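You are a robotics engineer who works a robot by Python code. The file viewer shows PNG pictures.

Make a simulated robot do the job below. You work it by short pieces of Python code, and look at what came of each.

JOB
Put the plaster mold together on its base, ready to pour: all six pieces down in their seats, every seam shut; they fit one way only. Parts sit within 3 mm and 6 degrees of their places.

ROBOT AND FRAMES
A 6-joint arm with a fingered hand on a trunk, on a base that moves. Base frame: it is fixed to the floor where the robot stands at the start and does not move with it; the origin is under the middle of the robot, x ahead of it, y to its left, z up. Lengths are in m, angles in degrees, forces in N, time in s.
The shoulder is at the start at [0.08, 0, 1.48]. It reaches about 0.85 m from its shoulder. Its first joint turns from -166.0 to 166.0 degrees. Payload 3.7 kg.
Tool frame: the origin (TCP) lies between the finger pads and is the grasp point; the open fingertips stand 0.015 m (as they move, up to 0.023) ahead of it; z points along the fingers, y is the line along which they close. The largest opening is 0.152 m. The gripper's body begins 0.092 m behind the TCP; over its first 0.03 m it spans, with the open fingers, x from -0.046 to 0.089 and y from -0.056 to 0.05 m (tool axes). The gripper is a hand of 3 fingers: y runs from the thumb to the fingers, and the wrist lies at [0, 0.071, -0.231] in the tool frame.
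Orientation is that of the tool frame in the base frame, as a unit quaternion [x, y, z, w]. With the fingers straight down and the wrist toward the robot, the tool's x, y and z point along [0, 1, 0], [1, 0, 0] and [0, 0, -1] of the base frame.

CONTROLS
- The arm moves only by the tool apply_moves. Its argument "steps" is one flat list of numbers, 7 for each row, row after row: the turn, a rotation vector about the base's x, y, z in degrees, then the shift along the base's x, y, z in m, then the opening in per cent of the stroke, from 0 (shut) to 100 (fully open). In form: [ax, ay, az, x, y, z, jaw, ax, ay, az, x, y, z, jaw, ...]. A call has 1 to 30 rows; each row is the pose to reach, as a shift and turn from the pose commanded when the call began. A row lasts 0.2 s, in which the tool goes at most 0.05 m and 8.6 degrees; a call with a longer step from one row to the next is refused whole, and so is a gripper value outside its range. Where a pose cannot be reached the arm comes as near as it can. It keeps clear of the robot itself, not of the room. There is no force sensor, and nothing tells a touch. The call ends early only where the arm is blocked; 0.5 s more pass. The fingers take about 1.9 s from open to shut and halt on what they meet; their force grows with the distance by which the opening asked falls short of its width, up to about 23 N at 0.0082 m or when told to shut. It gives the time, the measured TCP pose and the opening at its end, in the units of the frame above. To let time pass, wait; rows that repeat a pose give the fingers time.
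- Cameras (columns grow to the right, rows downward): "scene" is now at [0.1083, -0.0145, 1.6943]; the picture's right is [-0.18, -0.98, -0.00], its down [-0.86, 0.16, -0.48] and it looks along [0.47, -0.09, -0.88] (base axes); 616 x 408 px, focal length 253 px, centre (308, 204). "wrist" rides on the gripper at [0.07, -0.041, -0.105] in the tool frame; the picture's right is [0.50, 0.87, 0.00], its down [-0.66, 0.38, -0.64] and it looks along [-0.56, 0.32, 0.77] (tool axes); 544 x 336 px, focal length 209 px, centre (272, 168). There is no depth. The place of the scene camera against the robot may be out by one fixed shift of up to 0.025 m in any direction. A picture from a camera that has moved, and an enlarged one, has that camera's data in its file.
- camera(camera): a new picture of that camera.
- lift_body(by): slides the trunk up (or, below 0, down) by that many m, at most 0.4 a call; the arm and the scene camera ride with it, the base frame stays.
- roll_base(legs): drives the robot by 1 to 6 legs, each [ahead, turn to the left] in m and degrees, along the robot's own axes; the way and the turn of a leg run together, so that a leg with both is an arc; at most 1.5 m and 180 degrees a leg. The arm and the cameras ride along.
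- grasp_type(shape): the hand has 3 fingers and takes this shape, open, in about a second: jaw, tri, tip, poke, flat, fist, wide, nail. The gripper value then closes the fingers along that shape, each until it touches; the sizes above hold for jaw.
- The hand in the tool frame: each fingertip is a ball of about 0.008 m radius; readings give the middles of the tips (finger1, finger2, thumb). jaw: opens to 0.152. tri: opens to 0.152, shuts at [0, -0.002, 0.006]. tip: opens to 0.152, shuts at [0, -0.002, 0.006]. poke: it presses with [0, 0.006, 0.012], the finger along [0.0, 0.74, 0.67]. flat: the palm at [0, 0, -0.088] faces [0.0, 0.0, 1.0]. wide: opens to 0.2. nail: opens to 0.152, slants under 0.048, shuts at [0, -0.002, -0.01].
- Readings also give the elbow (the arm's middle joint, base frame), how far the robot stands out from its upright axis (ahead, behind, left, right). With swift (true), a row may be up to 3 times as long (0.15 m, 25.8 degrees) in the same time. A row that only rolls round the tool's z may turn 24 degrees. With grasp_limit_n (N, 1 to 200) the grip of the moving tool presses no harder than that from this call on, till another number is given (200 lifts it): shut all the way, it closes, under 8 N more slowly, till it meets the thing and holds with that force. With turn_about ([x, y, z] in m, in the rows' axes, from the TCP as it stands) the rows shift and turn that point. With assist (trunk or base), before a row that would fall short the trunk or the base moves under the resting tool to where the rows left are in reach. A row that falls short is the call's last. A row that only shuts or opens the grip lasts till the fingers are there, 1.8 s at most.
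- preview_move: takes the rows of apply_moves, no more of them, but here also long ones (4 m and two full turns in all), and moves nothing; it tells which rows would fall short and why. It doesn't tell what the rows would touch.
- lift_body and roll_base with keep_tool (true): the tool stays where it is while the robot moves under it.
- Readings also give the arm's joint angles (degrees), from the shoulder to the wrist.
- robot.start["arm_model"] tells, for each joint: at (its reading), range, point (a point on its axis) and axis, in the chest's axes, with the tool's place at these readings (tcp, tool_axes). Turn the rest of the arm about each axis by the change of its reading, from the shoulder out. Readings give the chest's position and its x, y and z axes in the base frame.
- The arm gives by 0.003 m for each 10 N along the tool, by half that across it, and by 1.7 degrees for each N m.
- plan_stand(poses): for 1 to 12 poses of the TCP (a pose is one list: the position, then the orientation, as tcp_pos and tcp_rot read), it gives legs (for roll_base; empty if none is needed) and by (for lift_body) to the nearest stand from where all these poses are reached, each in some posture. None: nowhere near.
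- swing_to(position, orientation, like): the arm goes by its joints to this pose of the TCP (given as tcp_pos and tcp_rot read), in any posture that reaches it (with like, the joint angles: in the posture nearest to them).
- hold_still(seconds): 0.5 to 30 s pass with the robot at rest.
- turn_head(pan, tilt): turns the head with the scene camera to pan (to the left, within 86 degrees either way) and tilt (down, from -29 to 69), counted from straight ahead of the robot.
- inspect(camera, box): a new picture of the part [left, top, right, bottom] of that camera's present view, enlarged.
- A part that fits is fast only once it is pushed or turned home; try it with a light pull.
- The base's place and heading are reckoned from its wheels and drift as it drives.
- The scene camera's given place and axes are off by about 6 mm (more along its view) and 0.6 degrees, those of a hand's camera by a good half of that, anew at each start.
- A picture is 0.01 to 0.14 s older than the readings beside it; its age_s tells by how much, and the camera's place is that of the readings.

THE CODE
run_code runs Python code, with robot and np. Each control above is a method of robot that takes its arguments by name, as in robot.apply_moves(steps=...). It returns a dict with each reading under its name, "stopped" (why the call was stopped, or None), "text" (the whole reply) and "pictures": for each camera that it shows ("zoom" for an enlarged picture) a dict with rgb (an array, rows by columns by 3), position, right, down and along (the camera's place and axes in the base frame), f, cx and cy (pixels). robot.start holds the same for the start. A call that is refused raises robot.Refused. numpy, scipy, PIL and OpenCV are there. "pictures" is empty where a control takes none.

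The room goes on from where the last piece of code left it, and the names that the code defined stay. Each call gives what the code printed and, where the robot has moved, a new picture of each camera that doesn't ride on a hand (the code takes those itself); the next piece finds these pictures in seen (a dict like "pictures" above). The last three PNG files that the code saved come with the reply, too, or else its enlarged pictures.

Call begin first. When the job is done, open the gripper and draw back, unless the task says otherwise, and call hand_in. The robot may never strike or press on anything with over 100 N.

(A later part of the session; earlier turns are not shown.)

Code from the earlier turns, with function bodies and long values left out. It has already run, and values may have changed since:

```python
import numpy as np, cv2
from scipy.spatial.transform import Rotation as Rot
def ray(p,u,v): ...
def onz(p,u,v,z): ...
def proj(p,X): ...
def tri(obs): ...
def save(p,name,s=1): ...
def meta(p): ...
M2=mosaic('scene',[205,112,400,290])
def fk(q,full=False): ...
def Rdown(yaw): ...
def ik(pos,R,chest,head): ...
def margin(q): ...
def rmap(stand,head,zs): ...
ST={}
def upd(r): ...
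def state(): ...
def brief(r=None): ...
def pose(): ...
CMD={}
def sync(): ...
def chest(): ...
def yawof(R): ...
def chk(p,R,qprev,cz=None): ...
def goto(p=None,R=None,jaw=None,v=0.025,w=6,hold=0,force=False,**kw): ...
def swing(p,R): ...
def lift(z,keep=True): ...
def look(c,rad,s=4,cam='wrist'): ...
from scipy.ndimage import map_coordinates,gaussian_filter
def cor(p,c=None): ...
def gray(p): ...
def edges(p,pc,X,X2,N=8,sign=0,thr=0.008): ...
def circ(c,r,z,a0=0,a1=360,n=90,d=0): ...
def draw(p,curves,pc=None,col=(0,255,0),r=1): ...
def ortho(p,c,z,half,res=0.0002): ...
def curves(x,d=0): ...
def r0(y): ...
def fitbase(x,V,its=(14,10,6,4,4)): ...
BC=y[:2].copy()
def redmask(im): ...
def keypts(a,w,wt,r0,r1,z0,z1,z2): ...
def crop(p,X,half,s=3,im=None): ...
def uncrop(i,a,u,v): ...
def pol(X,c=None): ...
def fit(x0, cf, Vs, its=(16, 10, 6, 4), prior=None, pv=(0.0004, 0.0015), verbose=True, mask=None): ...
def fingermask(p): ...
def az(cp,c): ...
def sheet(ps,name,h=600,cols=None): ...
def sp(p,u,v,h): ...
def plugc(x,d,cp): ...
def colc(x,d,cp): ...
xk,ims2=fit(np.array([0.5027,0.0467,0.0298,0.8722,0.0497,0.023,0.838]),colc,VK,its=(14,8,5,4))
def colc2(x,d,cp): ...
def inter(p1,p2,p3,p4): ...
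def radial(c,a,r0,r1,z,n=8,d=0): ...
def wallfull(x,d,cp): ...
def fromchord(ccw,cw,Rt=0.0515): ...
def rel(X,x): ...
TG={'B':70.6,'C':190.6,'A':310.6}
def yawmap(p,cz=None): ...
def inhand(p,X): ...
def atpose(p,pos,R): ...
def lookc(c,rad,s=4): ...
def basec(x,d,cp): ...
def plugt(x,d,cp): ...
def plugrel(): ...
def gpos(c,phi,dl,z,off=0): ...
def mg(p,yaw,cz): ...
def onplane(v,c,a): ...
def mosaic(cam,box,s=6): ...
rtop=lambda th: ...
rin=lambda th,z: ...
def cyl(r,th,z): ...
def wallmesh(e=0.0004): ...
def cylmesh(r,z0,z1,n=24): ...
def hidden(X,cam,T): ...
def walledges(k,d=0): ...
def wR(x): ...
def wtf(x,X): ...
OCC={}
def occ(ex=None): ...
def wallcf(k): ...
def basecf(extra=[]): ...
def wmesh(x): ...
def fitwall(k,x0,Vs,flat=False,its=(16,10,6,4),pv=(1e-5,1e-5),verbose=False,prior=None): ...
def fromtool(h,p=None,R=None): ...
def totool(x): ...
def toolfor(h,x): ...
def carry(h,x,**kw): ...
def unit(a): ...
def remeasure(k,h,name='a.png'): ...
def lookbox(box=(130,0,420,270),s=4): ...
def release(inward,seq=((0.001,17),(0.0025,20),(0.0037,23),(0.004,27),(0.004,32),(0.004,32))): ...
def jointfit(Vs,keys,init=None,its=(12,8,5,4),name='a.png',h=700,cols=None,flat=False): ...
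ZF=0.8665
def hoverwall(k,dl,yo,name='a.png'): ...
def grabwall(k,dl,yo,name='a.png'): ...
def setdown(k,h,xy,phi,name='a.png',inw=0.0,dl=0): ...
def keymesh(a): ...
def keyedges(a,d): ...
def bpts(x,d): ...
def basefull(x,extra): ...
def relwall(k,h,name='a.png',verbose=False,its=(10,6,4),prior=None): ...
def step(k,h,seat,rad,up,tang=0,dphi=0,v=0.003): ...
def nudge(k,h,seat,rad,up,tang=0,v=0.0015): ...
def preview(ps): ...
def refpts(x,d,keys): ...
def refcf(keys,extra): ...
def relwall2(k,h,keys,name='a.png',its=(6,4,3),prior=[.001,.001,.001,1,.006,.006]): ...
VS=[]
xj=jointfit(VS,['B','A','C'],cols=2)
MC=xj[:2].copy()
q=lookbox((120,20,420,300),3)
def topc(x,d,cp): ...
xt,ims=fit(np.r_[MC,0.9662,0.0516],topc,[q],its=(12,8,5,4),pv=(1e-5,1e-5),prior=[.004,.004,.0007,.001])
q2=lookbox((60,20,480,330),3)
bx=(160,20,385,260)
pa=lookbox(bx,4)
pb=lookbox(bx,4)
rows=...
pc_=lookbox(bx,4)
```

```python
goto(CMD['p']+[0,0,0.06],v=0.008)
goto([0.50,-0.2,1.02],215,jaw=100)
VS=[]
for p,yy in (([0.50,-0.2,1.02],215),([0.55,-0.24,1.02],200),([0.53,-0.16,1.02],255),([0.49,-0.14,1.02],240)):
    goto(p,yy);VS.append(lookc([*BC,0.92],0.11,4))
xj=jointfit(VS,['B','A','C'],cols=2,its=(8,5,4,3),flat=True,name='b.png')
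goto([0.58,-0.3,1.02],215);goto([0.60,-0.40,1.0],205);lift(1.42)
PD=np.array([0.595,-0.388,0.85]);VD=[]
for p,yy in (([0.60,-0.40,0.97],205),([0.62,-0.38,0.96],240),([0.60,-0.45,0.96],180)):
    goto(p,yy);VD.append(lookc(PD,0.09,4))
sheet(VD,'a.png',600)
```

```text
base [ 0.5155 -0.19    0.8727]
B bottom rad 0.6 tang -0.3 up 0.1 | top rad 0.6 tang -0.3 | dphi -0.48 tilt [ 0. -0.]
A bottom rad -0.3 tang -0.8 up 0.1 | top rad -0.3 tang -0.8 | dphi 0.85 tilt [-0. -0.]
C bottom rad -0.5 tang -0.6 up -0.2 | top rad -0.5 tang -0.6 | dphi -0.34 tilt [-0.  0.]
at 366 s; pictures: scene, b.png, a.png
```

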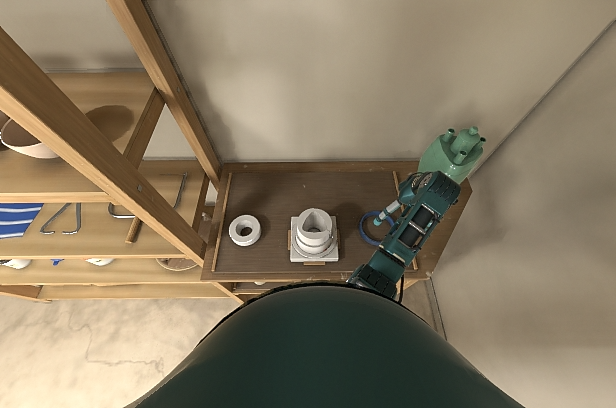

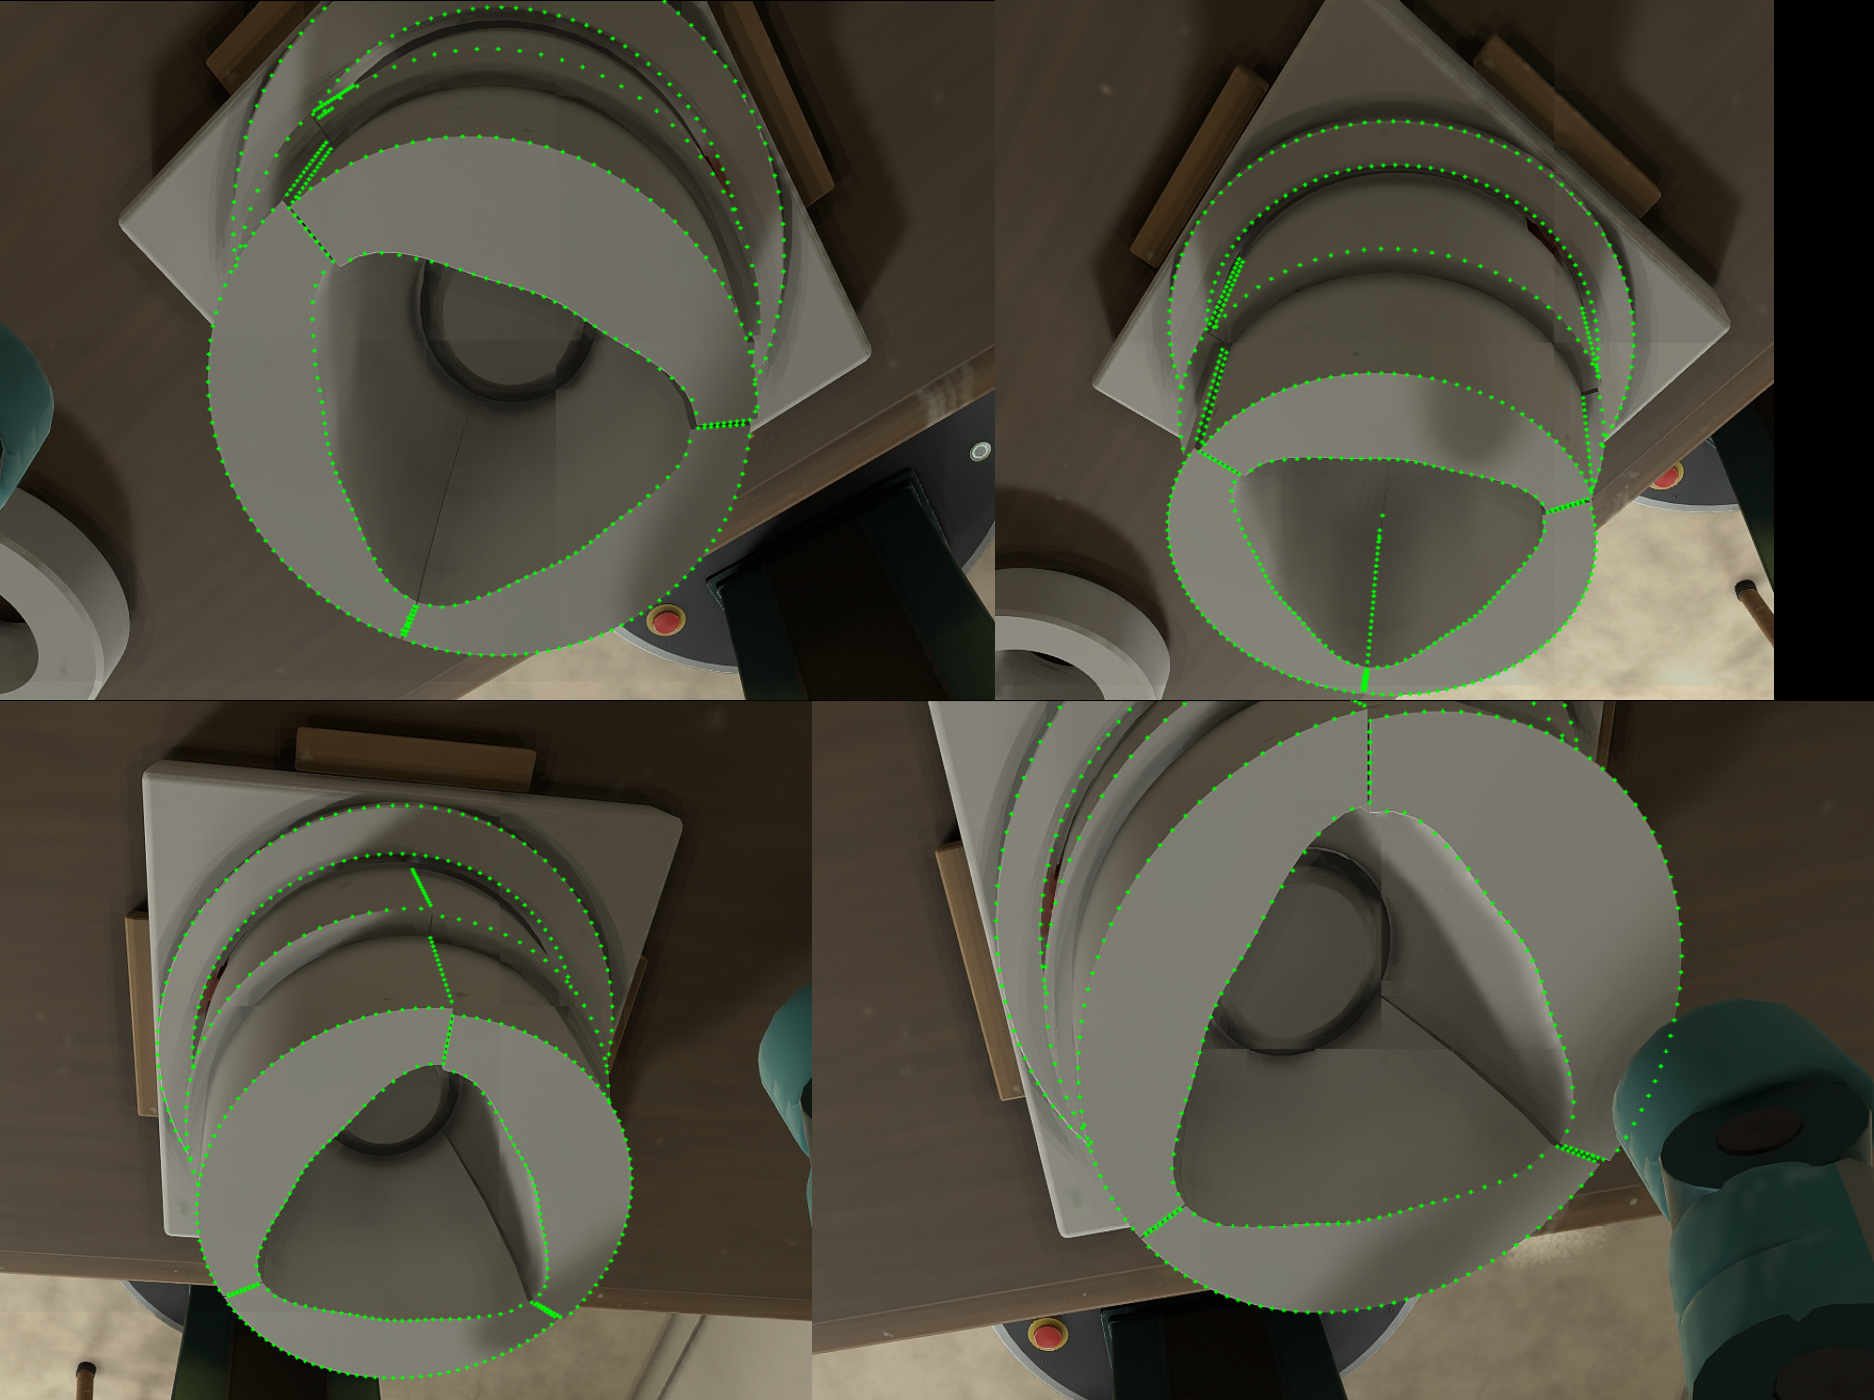

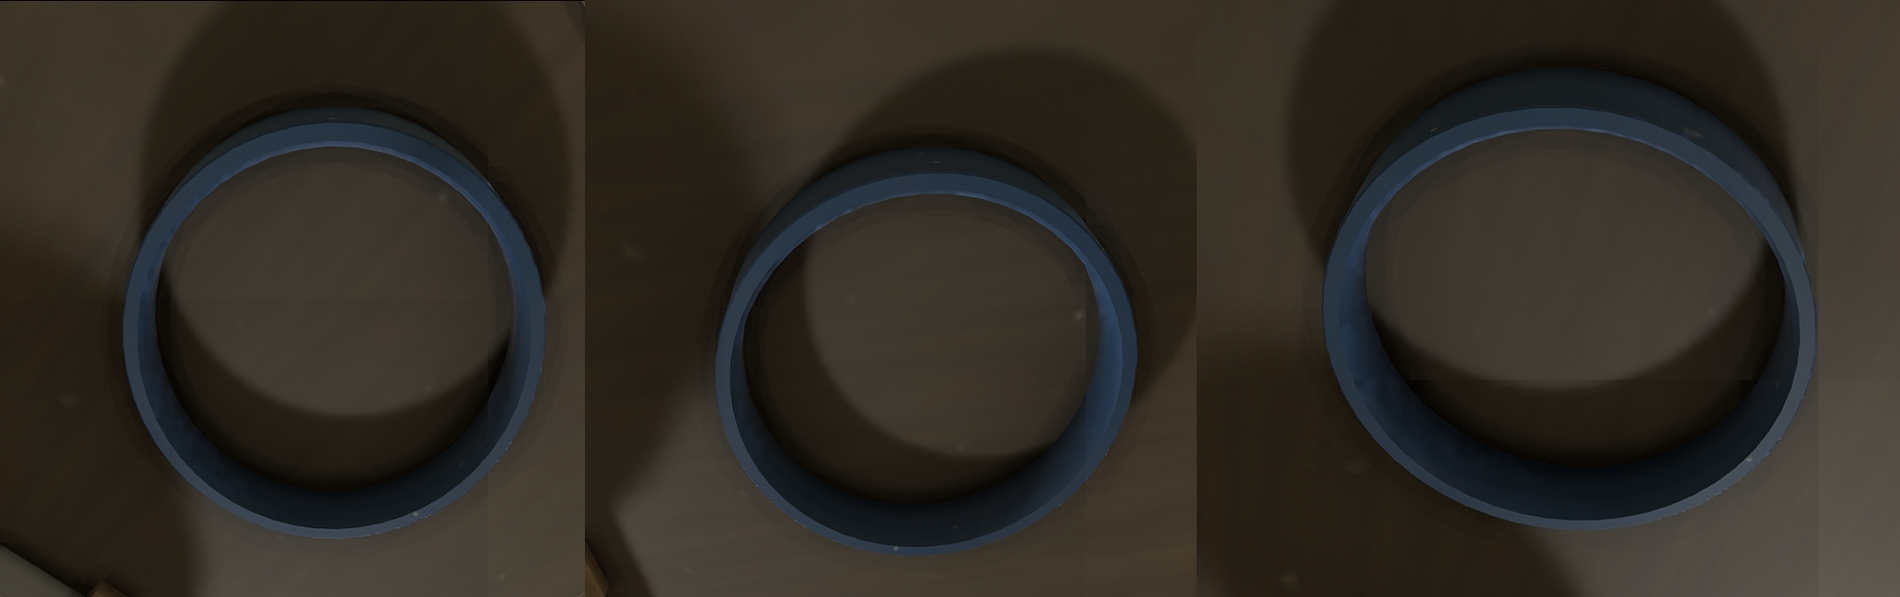

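```python
def blueg(p):
    f=p['rgb'].astype(float);p['g']=gaussian_filter(np.log(f[...,2]+6)*1.5-np.log(f[...,0]+6),1.0);p['fm']=(lambda m:cv2.dilate(cv2.morphologyEx(m.astype(np.uint8),cv2.MORPH_OPEN,np.ones((5,5),np.uint8)),np.ones((17,17),np.uint8))>0)((f[...,1]>1.4*f[...,0]+2)&(f[...,1]>0.93*f[...,2]));return p
for p in VD: blueg(p)
pts=[onz(*sp(VD[0],u,v,597),0.862) for u,v in ((123,335),(546,335),(334,123),(334,538))];print(pts)
c0=(pts[0]+pts[1]+pts[2]+pts[3])/4;print(c0,[np.linalg.norm(p-c0) for p in pts])
from scipy.optimize import least_squares as LS
s=LS(lambda y:[np.hypot(p[0]-y[0],p[1]-y[1])-y[2] for p in pts],[*c0[:2],.058]).x;print(s)
def bandc(x,d,cp):
    a=az(cp[0],cp[1])
    return [circ(x,x[3],x[2],n=100,d=d),circ(x,x[4],x[2],n=100,d=d),circ(x,x[5],x[7],a+120,a+240,n=30,d=d),circ(x,x[6],x[7],a-30,a+30,n=20,d=d)]
xd,ims=fit(np.array([s[0],s[1],0.862,s[2],s[2]-0.004,0.055,0.059,0.8375]),bandc,VD,its=(8,6,4,3),prior=[.01,.01,.01,.005,.005,.005,.005,.001])
sheet(ims,'a.png',600)
```

```text
[array([ 0.6352, -0.3551,  0.862 ]), array([ 0.5672, -0.4517,  0.862 ]), array([ 0.6426, -0.432 ,  0.862 ]), array([ 0.5449, -0.364 ,  0.862 ])]
[ 0.5975 -0.4007  0.862 ] [np.float64(0.05919904684627766), np.float64(0.05932149768674937), np.float64(0.05489983848739101), np.float64(0.06414609726656142)]
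[ 0.5937 -0.3981  0.0597]
fit [ 0.5928 -0.3985  0.8615  0.06    0.0559  0.0556  0.06    0.8379]
  view 0 n [98, 89, 30, 20] mad [0.3, 0.2, 0.3, 0.1] dp mm [ 0.3 -0.   0.5 -0.6  1.4  0.7]
  view 1 n [100, 73, 30, 20] mad [0.4, 0.3, 0.2, 0.3] dp mm [-0.1 -0.1 -0.5  0.1  0.2  0.2]
  view 2 n [100, 87, 30, 20] mad [0.4, 0.4, 0.2, 0.2] dp mm [-0.   0.  -0.  -1.4 -0.3 -0.1]
at 366 s; pictures: a.png
```

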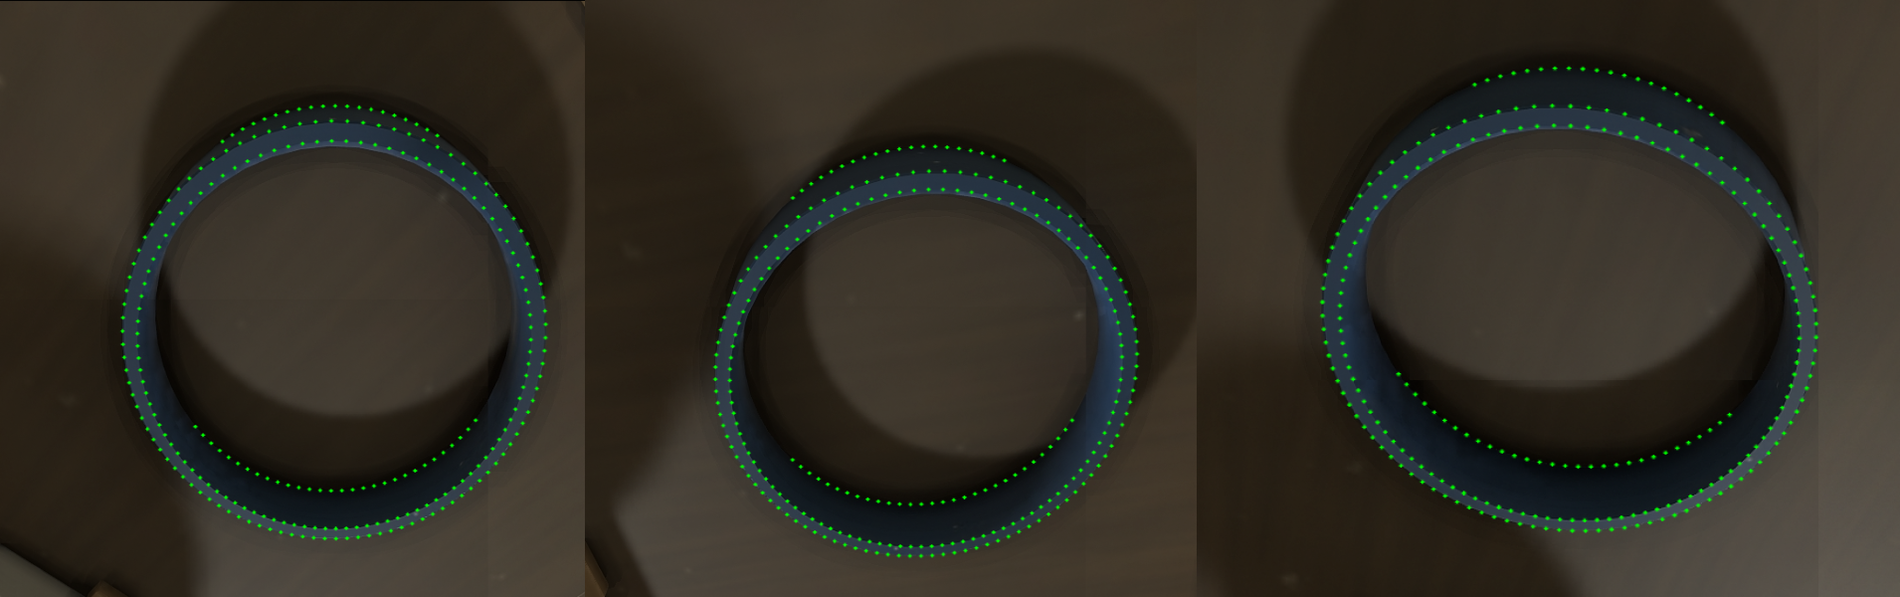

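```python
for yy in (190,215,235): print(yy,[(cz,mg([*xd[:2],0.858],yy,cz),mg([*xd[:2],0.95],yy,cz)) for cz in (1.42,1.40,1.38,1.36)])
pb_=onz(M2,1100,275,0.833)+[0.003,0.012,0];print('batten',pb_,(pb_[:2]-xd[:2])@unit(280.6))
goto([*xd[:2],0.95],235,jaw=92);lift(1.39)
goto([*xd[:2],0.90],235,v=0.01);brief()
def bandt(x,d,cp):
    Rm=Rot.from_rotvec([x[3],x[4],0]).as_matrix();a=az(cp[0],cp[1])
    C=[circ([0,0],0.060,0.0236,n=100,d=d),circ([0,0],0.0558,0.0236,n=100,d=d),circ([0,0],0.0556,0,a+130,a+230,n=30,d=d),circ([0,0],0.06,0,a-25,a+25,n=20,d=d)]
    C0=[circ([0,0],0.060,0.0236,n=100),circ([0,0],0.0558,0.0236,n=100),circ([0,0],0.0556,0,a+130,a+230,n=30),circ([0,0],0.06,0,a-25,a+25,n=20)]
    T=np.vstack([OCC[k] for k in 'ABC'])
    key=(cp[0].tobytes(),cp[1].tobytes())
    if key not in BCACHE: BCACHE[key]=[~hidden(X+cp[1][:3],cp[0],T) for X in C0]
    return [X[v]@Rm.T+x[:3] for X,v in zip(C,BCACHE[key]) if v.sum()>1]
BCACHE={}
q=blueg(lookbox((110,0,435,290),4))
xq,ims=fit(np.r_[xd[:2],0.8379,0,0],bandt,[q],its=(12,8,5,4),pv=(1e-5,1e-5),prior=[.01,.01,.002,.005,.005])
sheet(ims,'a.png',850)
```

```text
190 [(1.42, np.float64(31.9), np.float64(23.9)), (1.4, np.float64(29.9), np.float64(22.5)), (1.38, np.float64(28.1), np.float64(21.1)), (1.36, np.float64(26.4), np.float64(19.7))]
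215 [(1.42, np.float64(41.9), np.float64(26.0)), (1.4, np.float64(38.2), np.float64(22.8)), (1.38, np.float64(34.7), np.float64(19.6)), (1.36, np.float64(31.3), np.float64(16.6))]
235 [(1.42, np.float64(31.6), np.float64(16.1)), (1.4, np.float64(27.8), np.float64(13.1)), (1.38, np.float64(24.4), np.float64(10.3)), (1.36, np.float64(21.1), np.float64(7.6))]
batten [ 0.6126 -0.4948  0.833 ] 0.09835917723551496
t 371.1 pos [0.5924, -0.3986, 0.9] yaw -124.8 z [-0.008  0.    -1.   ] gap 0.1386 q [37.8, 27.8, 0.0, 75.8, 39.9, -96.5, 104.0] stop None
fit [ 0.5937 -0.3978  0.838  -0.0004 -0.0019]
  view 0 n [99, 97, 30, 20] mad [0.5, 0.3, 0.4, 0.1] dp mm [ 0. -0.  0. -0. -0. -0.]
at 371 s; pictures: scene, a.png
```

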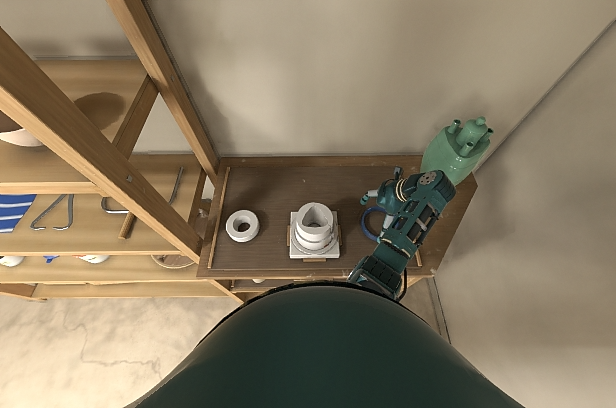

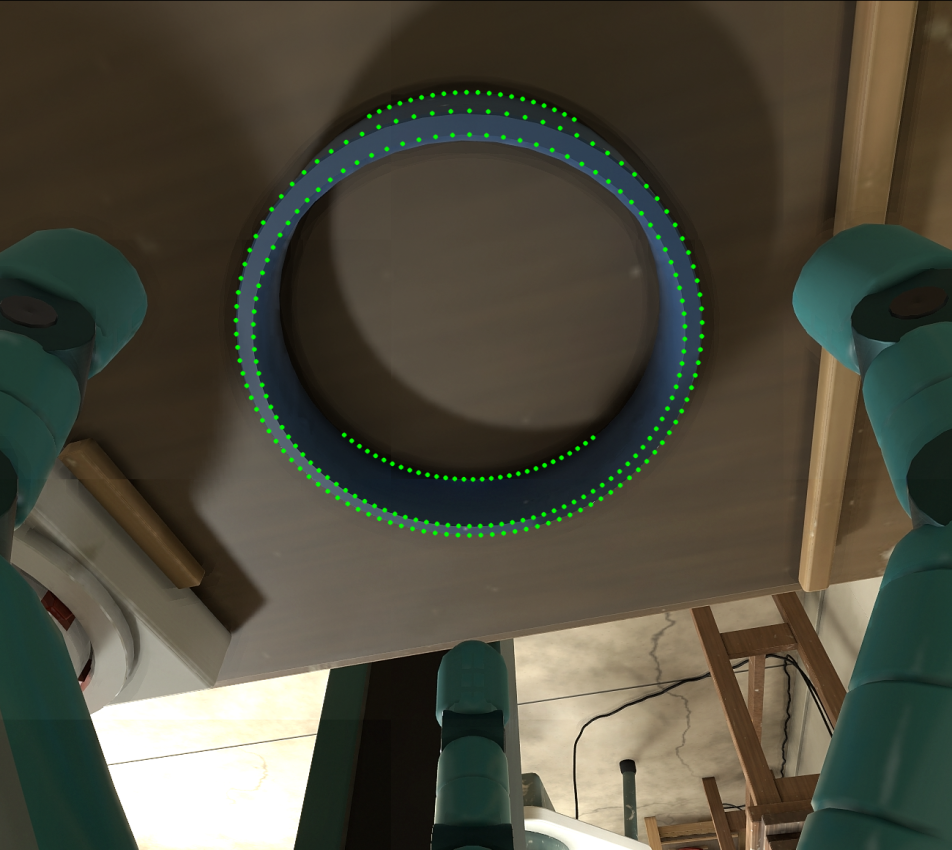

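```python
goto([*xq[:2],0.875],v=0.008);goto([*xq[:2],0.8575],v=0.005)
goto(jaw=0,grasp_limit_n=7,hold=3);brief();print(ST['fingertips'])
goto(jaw=0,grasp_limit_n=12,hold=2);print(ST['finger_gap'],ST['fingertips'])
goto(CMD['p']+[0,0,0.02],v=0.005);brief();print(ST['fingertips'])
q=blueg(lookbox((90,0,455,290),4))
xq2,ims=fit(np.r_[CMD['p']-[0,0,0.0195],0,0],bandt,[q],its=(12,8,5,4),pv=(1e-5,1e-5),prior=[.01,.01,.003,.03,.03])
print((xq2[:3]-CMD['p'])*1000,np.degrees(xq2[3:]))
sheet(ims,'a.png',850)
```

```text
t 375.6 pos [0.592, -0.3982, 0.8582] yaw -124.7 z [-0.004  0.001 -1.   ] gap 0.1154 q [37.7, 27.7, 0.0, 67.0, 39.7, -89.5, 98.3] stop None
[[0.0576, 0.0334, 0.0063], [-0.0566, 0.0332, 0.006], [-0.0002, -0.0669, 0.0066]]
0.1142 [[0.0559, 0.0327, 0.0059], [-0.0559, 0.0331, 0.0062], [-0.0002, -0.0661, 0.0072]]
t 377.4 pos [0.5918, -0.3982, 0.8771] yaw -124.8 z [-0.004 -0.001 -1.   ] gap 0.1141 q [37.7, 27.6, 0.0, 71.5, 39.6, -92.8, 101.1] stop None
[[0.0559, 0.0327, 0.0059], [-0.0549, 0.0322, 0.0063], [-0.0002, -0.0661, 0.0072]]
fit [ 0.5933 -0.3968  0.8566 -0.005   0.0049]
  view 0 n [83, 90, 30, 20] mad [1.0, 0.8, 1.9, 0.3] dp mm [ 0.  0. -0. -0. -0. -0.]
[ -0.365    1.0328 -20.9351] [-0.2886  0.282 ]
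at 377 s; pictures: scene, a.png
```

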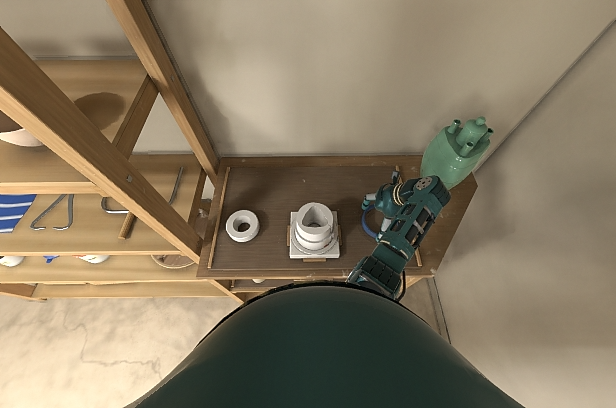

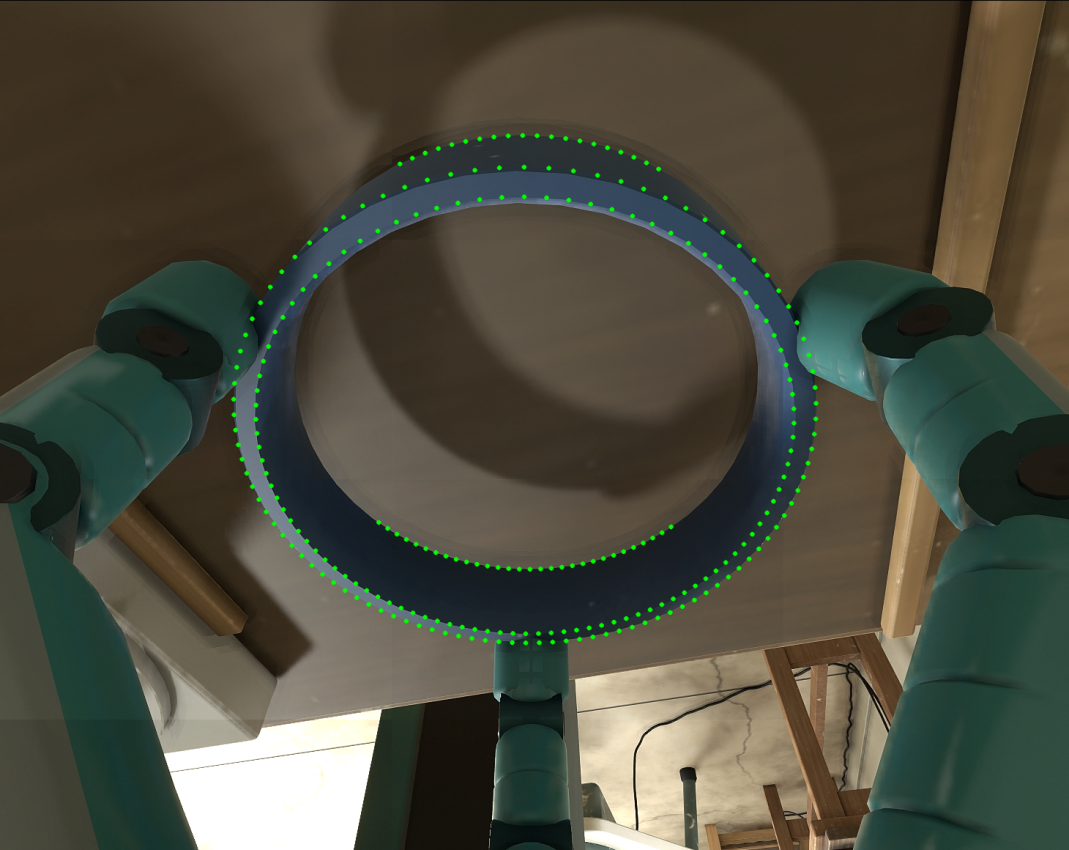

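```python
HD=xq2[:3]-CMD['p']
lift(1.478,keep=False)
goto([*CMD['p'][:2],1.01],235,v=0.012)
goto([*(MC-HD[:2]),1.01],235,v=0.015);goto([*(MC-HD[:2]),0.995],v=0.005);brief()
def bandmesh(x):
    T=[]
    th=np.linspace(0,360,33)
    R_=[cyl(r,th,z) for r,z in ((.0602,0),(.0602,.024),(.055,.024),(.055,0))]
    for i in range(32):
        for j in range(4):
            k=(j+1)%4;T+=[(R_[j][i],R_[j][i+1],R_[k][i+1]),(R_[j][i],R_[k][i+1],R_[k][i])]
    return np.array(T)+x[:3]
def moldcf(extra):
    cache={}
    def pts(x,d): return np.vstack([circ(x,0.0513,x[2]+.1,n=120,d=d),circ(x,0.0740,x[2]+.0069,n=120,d=d),circ(x,0.0627,x[2]+.0069,n=120,d=d)])
    def cf(x,d,cp):
        key=(cp[0].tobytes(),cp[1].tobytes())
        if key not in cache: cache[key]=~hidden(pts(cp[1],0),cp[0],np.vstack([wmesh(np.r_[cp[1][:3],TG[k],0,0]) for k in 'ABC']+extra))
        return [pts(x,d)[cache[key]]]
    return cf
def bandrel(name='a.png'):
    global HD
    q=lookbox((90,0,455,290),4);qb=blueg(dict(q))
    a,im=fit(np.r_[CMD['p']+HD,xq2[3:]],bandt,[qb],its=(6,4,3),pv=(1e-5,1e-5),prior=[.002,.002,.002,.01,.01],verbose=False)
    m,im2=fit(np.r_[MC,ZF-0.0005],moldcf([bandmesh(a)]),[q],its=(14,8,5,4),pv=(1e-5,1e-5),prior=[.003,.003,.002])
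    print('in hand',(a[:3]-CMD['p'])*1000,'tilt',np.degrees(a[3:]),'band bottom - shoulder (mm)',(a[:3]-m-[0,0,.055])*1000)
    q2=dict(q);q2['rgb']=im[0]
    sheet([draw(q2,moldcf([bandmesh(a)])(m,0,(cor(q)['position'],m)),col=(255,0,0),r=2)],name,900)
    return a[:3]-m-[0,0,.055]
d=bandrel()
```

```text
t 385.0 pos [0.5156, -0.1897, 0.994] yaw -124.7 z [-0.001 -0.002 -1.   ] gap 0.1143 q [10.4, 6.4, 0.0, 109.5, 32.1, -90.8, 131.9] stop None
fit [ 0.5162 -0.1902  0.8662]
  view 0 n [177] mad [0.9] dp mm [ 0. -0.  0.  0. -0. -0.]
in hand [ -0.451    1.3537 -20.9786] tilt [-0.5618  0.02  ] band bottom - shoulder (mm) [-0.3063  0.273  52.8443]
at 385 s; pictures: scene, a.png
```

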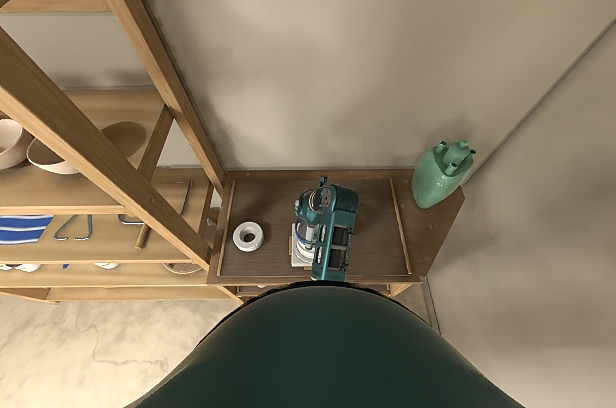

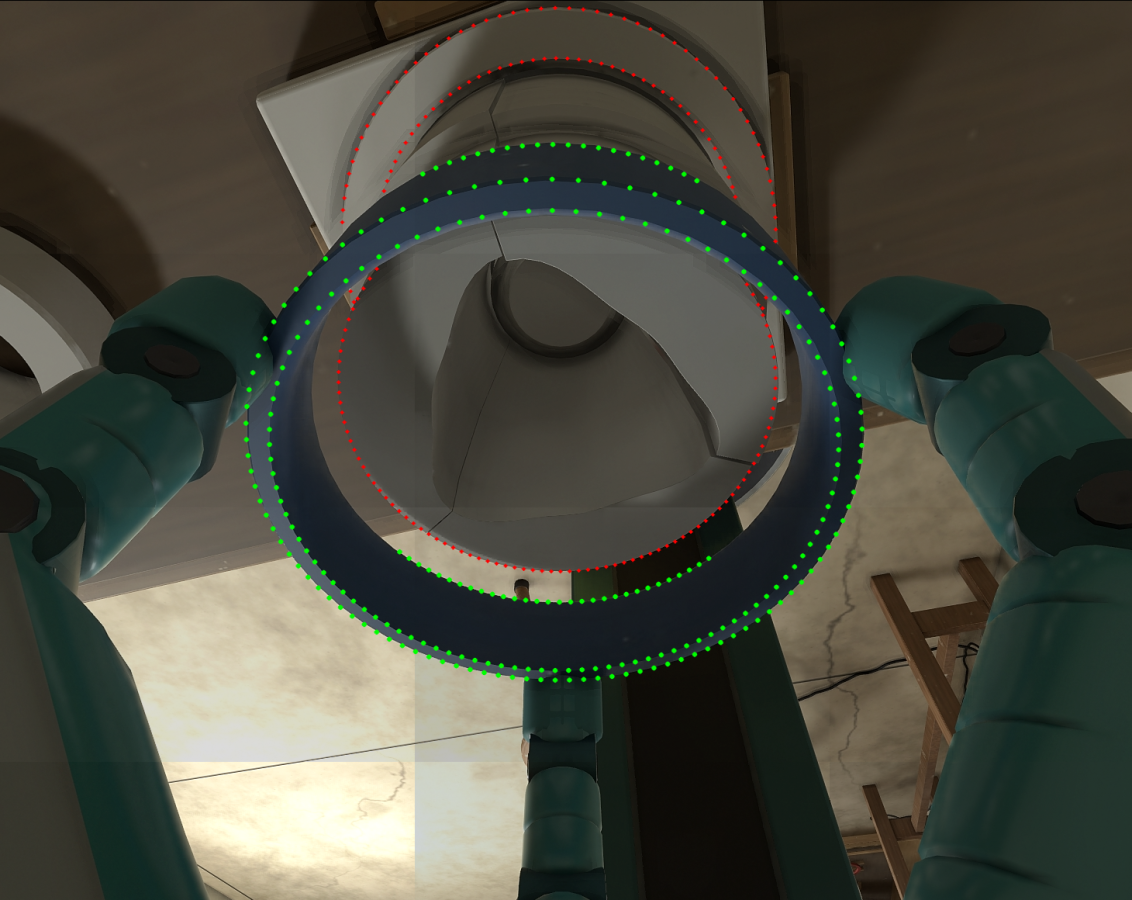

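```python
goto(CMD['p']+[-d[0],-d[1],-0.025],v=0.004);brief()
d=bandrel('b.png')
if np.linalg.norm(d[:2])<0.002:
    goto(CMD['p']+[-d[0]*.7,-d[1]*.7,-(d[2]-0.007)],v=0.003);brief()
    d=bandrel('a.png')
```

```text
t 386.9 pos [0.5179, -0.1901, 0.969] yaw -124.7 z [ 0.001 -0.003 -1.   ] gap 0.1143 q [10.4, 5.4, 0.0, 105.4, 32.2, -86.4, 129.1] stop None
fit [ 0.5159 -0.1902  0.8651]
  view 0 n [200] mad [0.6] dp mm [ 0.  0. -0.  0. -0. -0.]
in hand [ -0.1442   1.0887 -20.5468] tilt [-0.482  -0.6754] band bottom - shoulder (mm) [ 0.6543 -0.2871 29.3151]
t 389.0 pos [0.5164, -0.1886, 0.9472] yaw -124.7 z [-0.001 -0.002 -1.   ] gap 0.1143 q [10.5, 4.6, 0.0, 101.3, 32.5, -82.3, 126.4] stop None
fit [ 0.5157 -0.1899  0.8656]
  view 0 n [168] mad [0.8] dp mm [ 0.  0. -0.  0. -0. -0.]
in hand [ -0.5461   1.1253 -20.9536] tilt [-0.1097  0.5525] band bottom - shoulder (mm) [-0.0082 -0.3134  6.149 ]
at 389 s; pictures: scene, b.png, a.png
```

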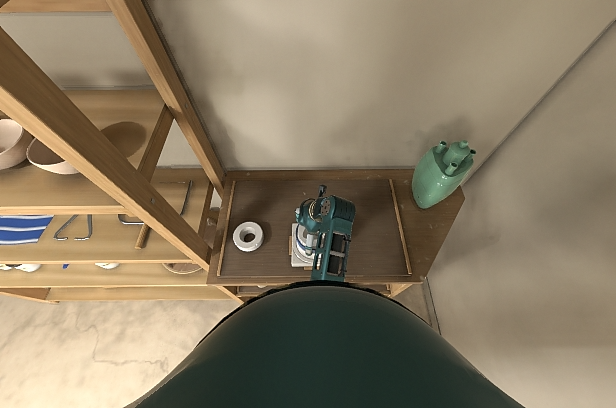

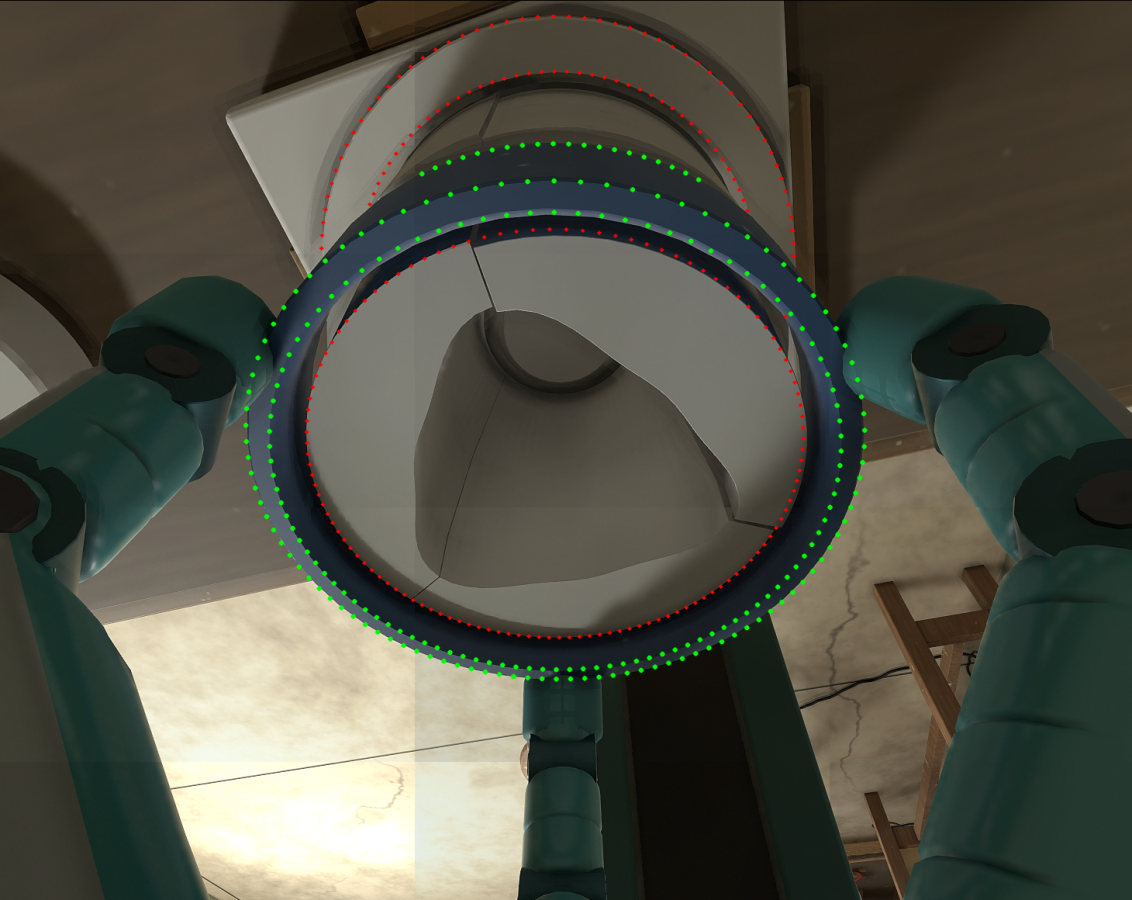

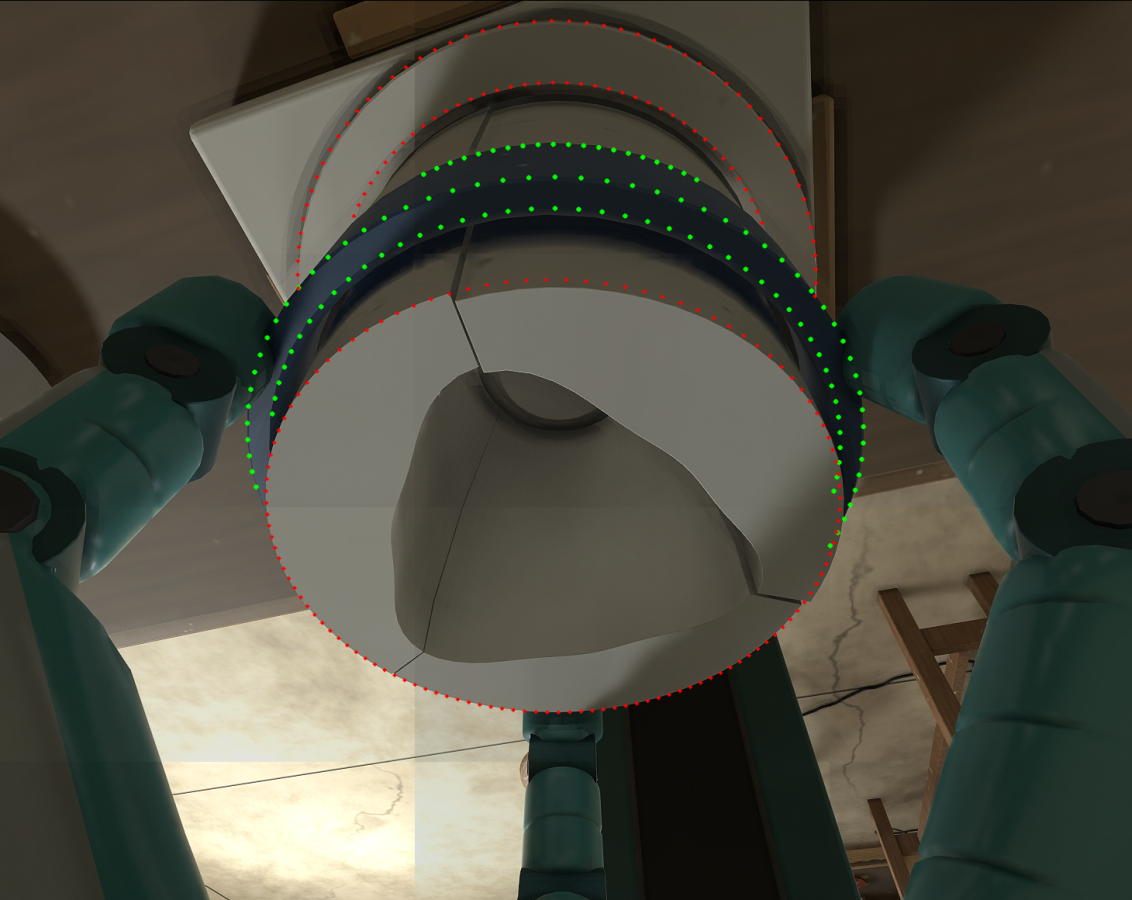

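```python
goto(CMD['p']+[0,0.0002,-0.004],v=0.0015);brief();d=bandrel('b.png')
goto(CMD['p']+[0,0,-0.002],v=0.001);brief();d=bandrel('b.png');print(ST['fingertips'])
goto(CMD['p']+[0,0,-0.002],v=0.001);brief();d=bandrel('a.png');print(ST['fingertips'])
```

```text
t 390.1 pos [0.5166, -0.1907, 0.9439] yaw -124.7 z [ 0.001 -0.003 -1.   ] gap 0.1143 q [10.5, 4.6, 0.0, 100.6, 32.5, -81.7, 126.0] stop None
fit [ 0.5156 -0.1897  0.8651]
  view 0 n [173] mad [0.7] dp mm [ 0.  0. -0.  0. -0. -0.]
in hand [ -0.5607   1.1717 -21.0811] tilt [-0.0528  0.5055] band bottom - shoulder (mm) [ 0.0023 -0.3174  2.5508]
t 391.0 pos [0.5154, -0.191, 0.9422] yaw -124.7 z [ 0.001 -0.003 -1.   ] gap 0.1143 q [10.5, 4.5, 0.0, 100.2, 32.6, -81.3, 125.7] stop None
fit [ 0.5155 -0.1896  0.8651]
  view 0 n [179] mad [0.7] dp mm [ 0.  0. -0.  0. -0. -0.]
in hand [ -0.5318   1.1768 -20.8594] tilt [-0.0825  0.5708] band bottom - shoulder (mm) [ 0.1676 -0.3801  0.7228]
[[0.056, 0.0324, 0.0055], [-0.0549, 0.0322, 0.0063], [-0.0002, -0.0661, 0.0072]]
t 391.9 pos [0.5156, -0.1916, 0.9406] yaw -124.7 z [-0.001 -0.002 -1.   ] gap 0.1136 q [10.6, 4.4, 0.0, 100.1, 32.7, -81.2, 125.6] stop None
fit [ 0.5161 -0.1895  0.8641]
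  view 0 n [175] mad [0.8] dp mm [ 0.  0. -0.  0. -0. -0.]
in hand [ -0.5016   1.2995 -20.7764] tilt [0.1302 0.5604] band bottom - shoulder (mm) [-0.4398 -0.375  -0.2214]
[[0.056, 0.0324, 0.0055], [-0.0549, 0.0322, 0.0063], [-0.0002, -0.0672, 0.0061]]
at 392 s; pictures: scene, b.png, a.png
```

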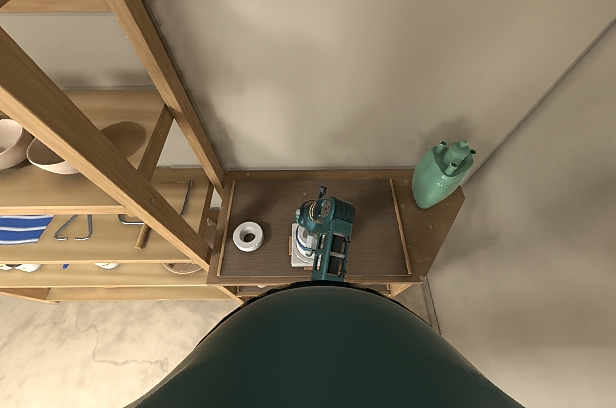

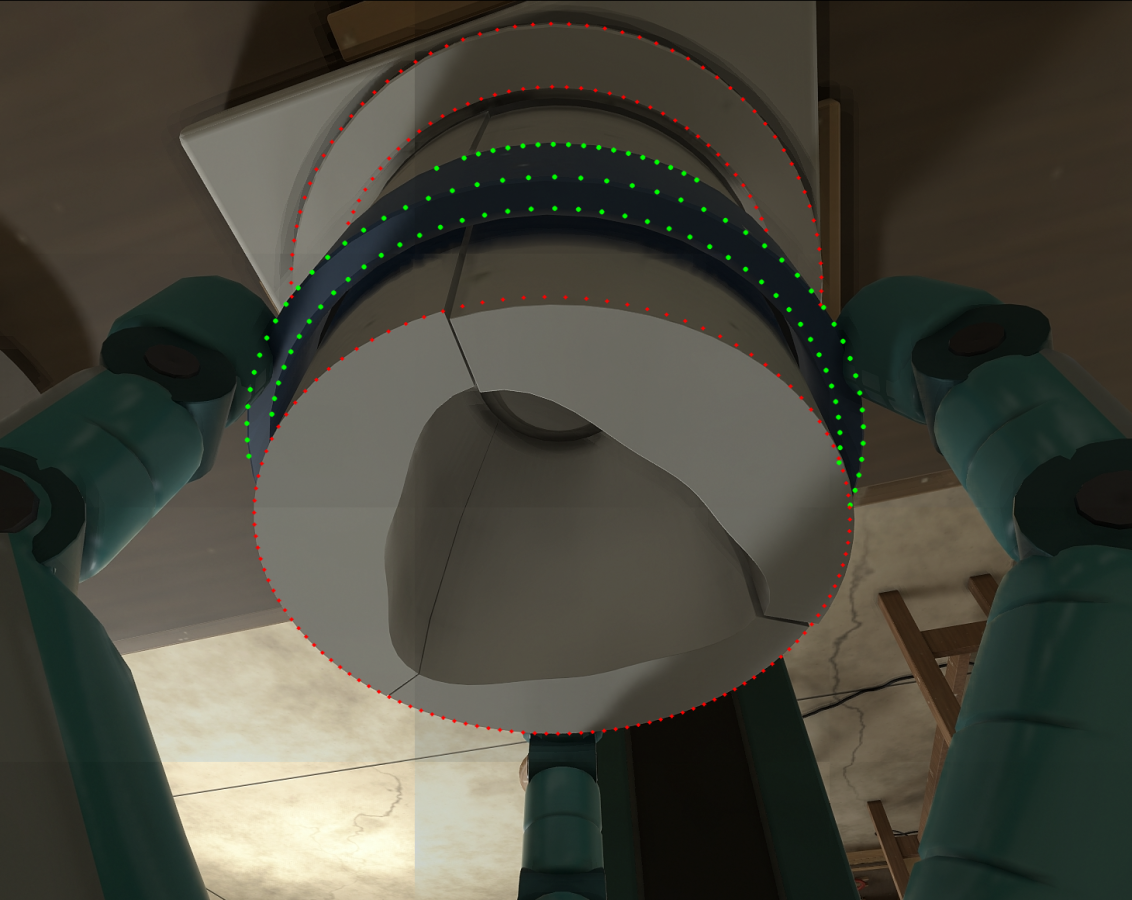

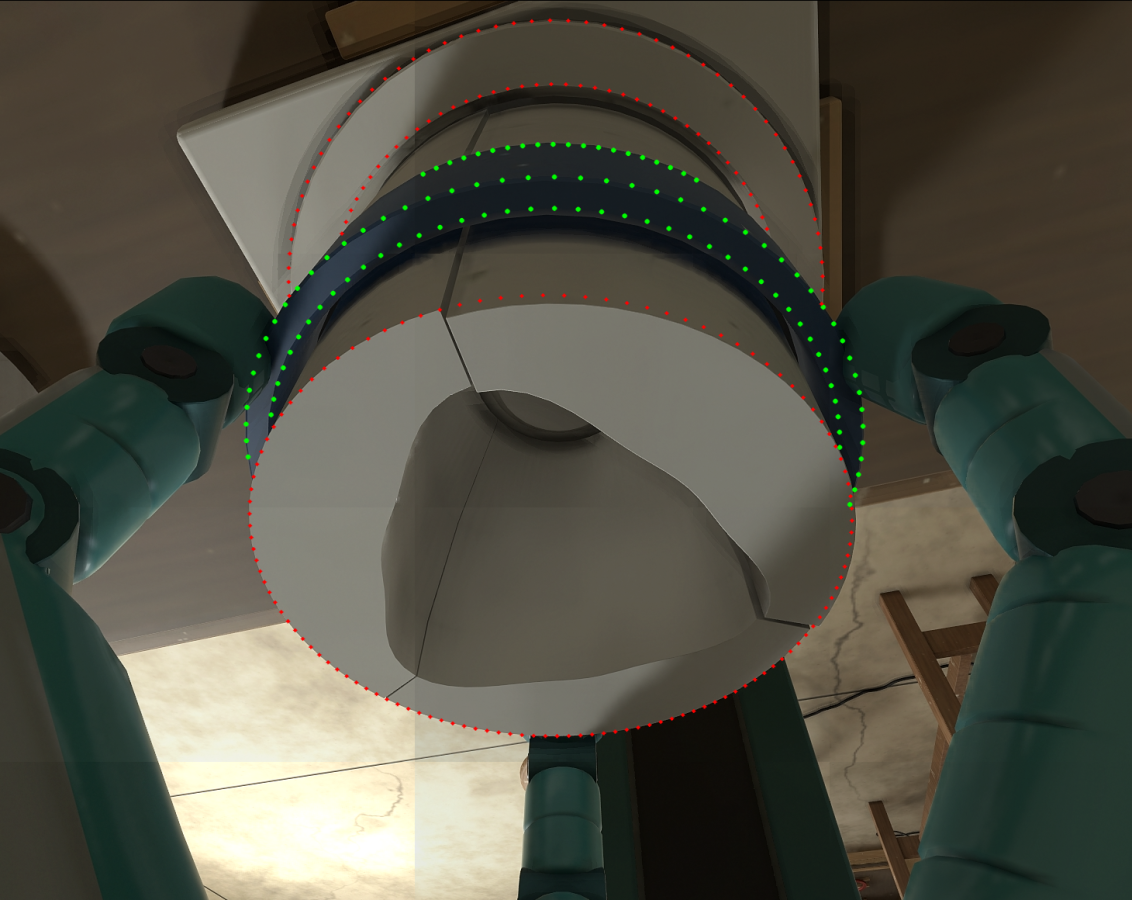

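```python
rows=[]
for j in (74,77,80,84,90,90): rows+=[0,0,0,0,0,0,j]
upd(robot.apply_moves(steps=rows));CMD['j']=90;brief()
goto(CMD['p']+[0,0,0.07],v=0.008)
pq=lookbox((130,0,420,260),3)
for yy in (230,240,250,260): print(yy,[(cz,mg([*xk[:2],0.866],yy,cz),mg([*xk[:2],1.0],yy,cz)) for cz in (1.478,1.45)])
goto([0.51,-0.05,1.01],245,jaw=86);goto([*xk[:2],0.97],250);goto([*xk[:2],0.915],250,v=0.01);brief()
def colt(x,d,cp):
    Rm=Rot.from_rotvec([x[3],x[4],0]).as_matrix();a=az(cp[0],cp[1])
    # origin: centre of the flange underside
    C=[circ([0,0],0.0298,0.0269,n=70,d=d),circ([0,0],0.0497,0.0269,n=100,d=d),circ([0,0],0.0517,0,a-30,a+30,n=25,d=d),circ([0,0],0.0219,-0.0089,a+130,a+230,n=20,d=d)]
    return [X@Rm.T+x[:3] for X in C]
q=lookbox((110,0,435,290),4)
xq,ims=fit(np.r_[xk[:2],0.8465,0,0],colt,[q],its=(14,8,5,4),pv=(1e-5,1e-5),prior=[.01,.01,.002,.005,.005])
sheet([pq]+ims,'a.png',800)
```

```text
t 394.0 pos [0.5169, -0.1904, 0.9397] yaw -124.7 z [ 0.001 -0.003 -1.   ] gap 0.1354 q [10.5, 4.4, 0.0, 99.9, 32.6, -81.0, 125.5] stop None
230 [(1.478, np.float64(9.0), np.float64(3.5)), (1.45, np.float64(7.4), np.float64(2.7))]
240 [(1.478, np.float64(24.7), np.float64(14.5)), (1.45, np.float64(21.8), np.float64(13.0))]
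250 [(1.478, np.float64(38.8), np.float64(25.1)), (1.45, np.float64(35.0), np.float64(23.0))]
260 [(1.478, np.float64(51.2), np.float64(32.5)), (1.45, np.float64(46.9), np.float64(27.6))]
t 400.9 pos [0.5008, 0.045, 0.9161] yaw -109.7 z [ 0.002 -0.    -1.   ] gap 0.1299 q [-24.9, 16.5, 0.0, 78.0, 24.9, -62.5, 139.2] stop None
fit [0.4998 0.0446 0.8464 0.0005 0.0022]
  view 0 n [65, 92, 25, 20] mad [0.3, 0.3, 0.1, 0.4] dp mm [-0.  0. -0.  0.  0.  0.]
at 401 s; pictures: scene, a.png
```

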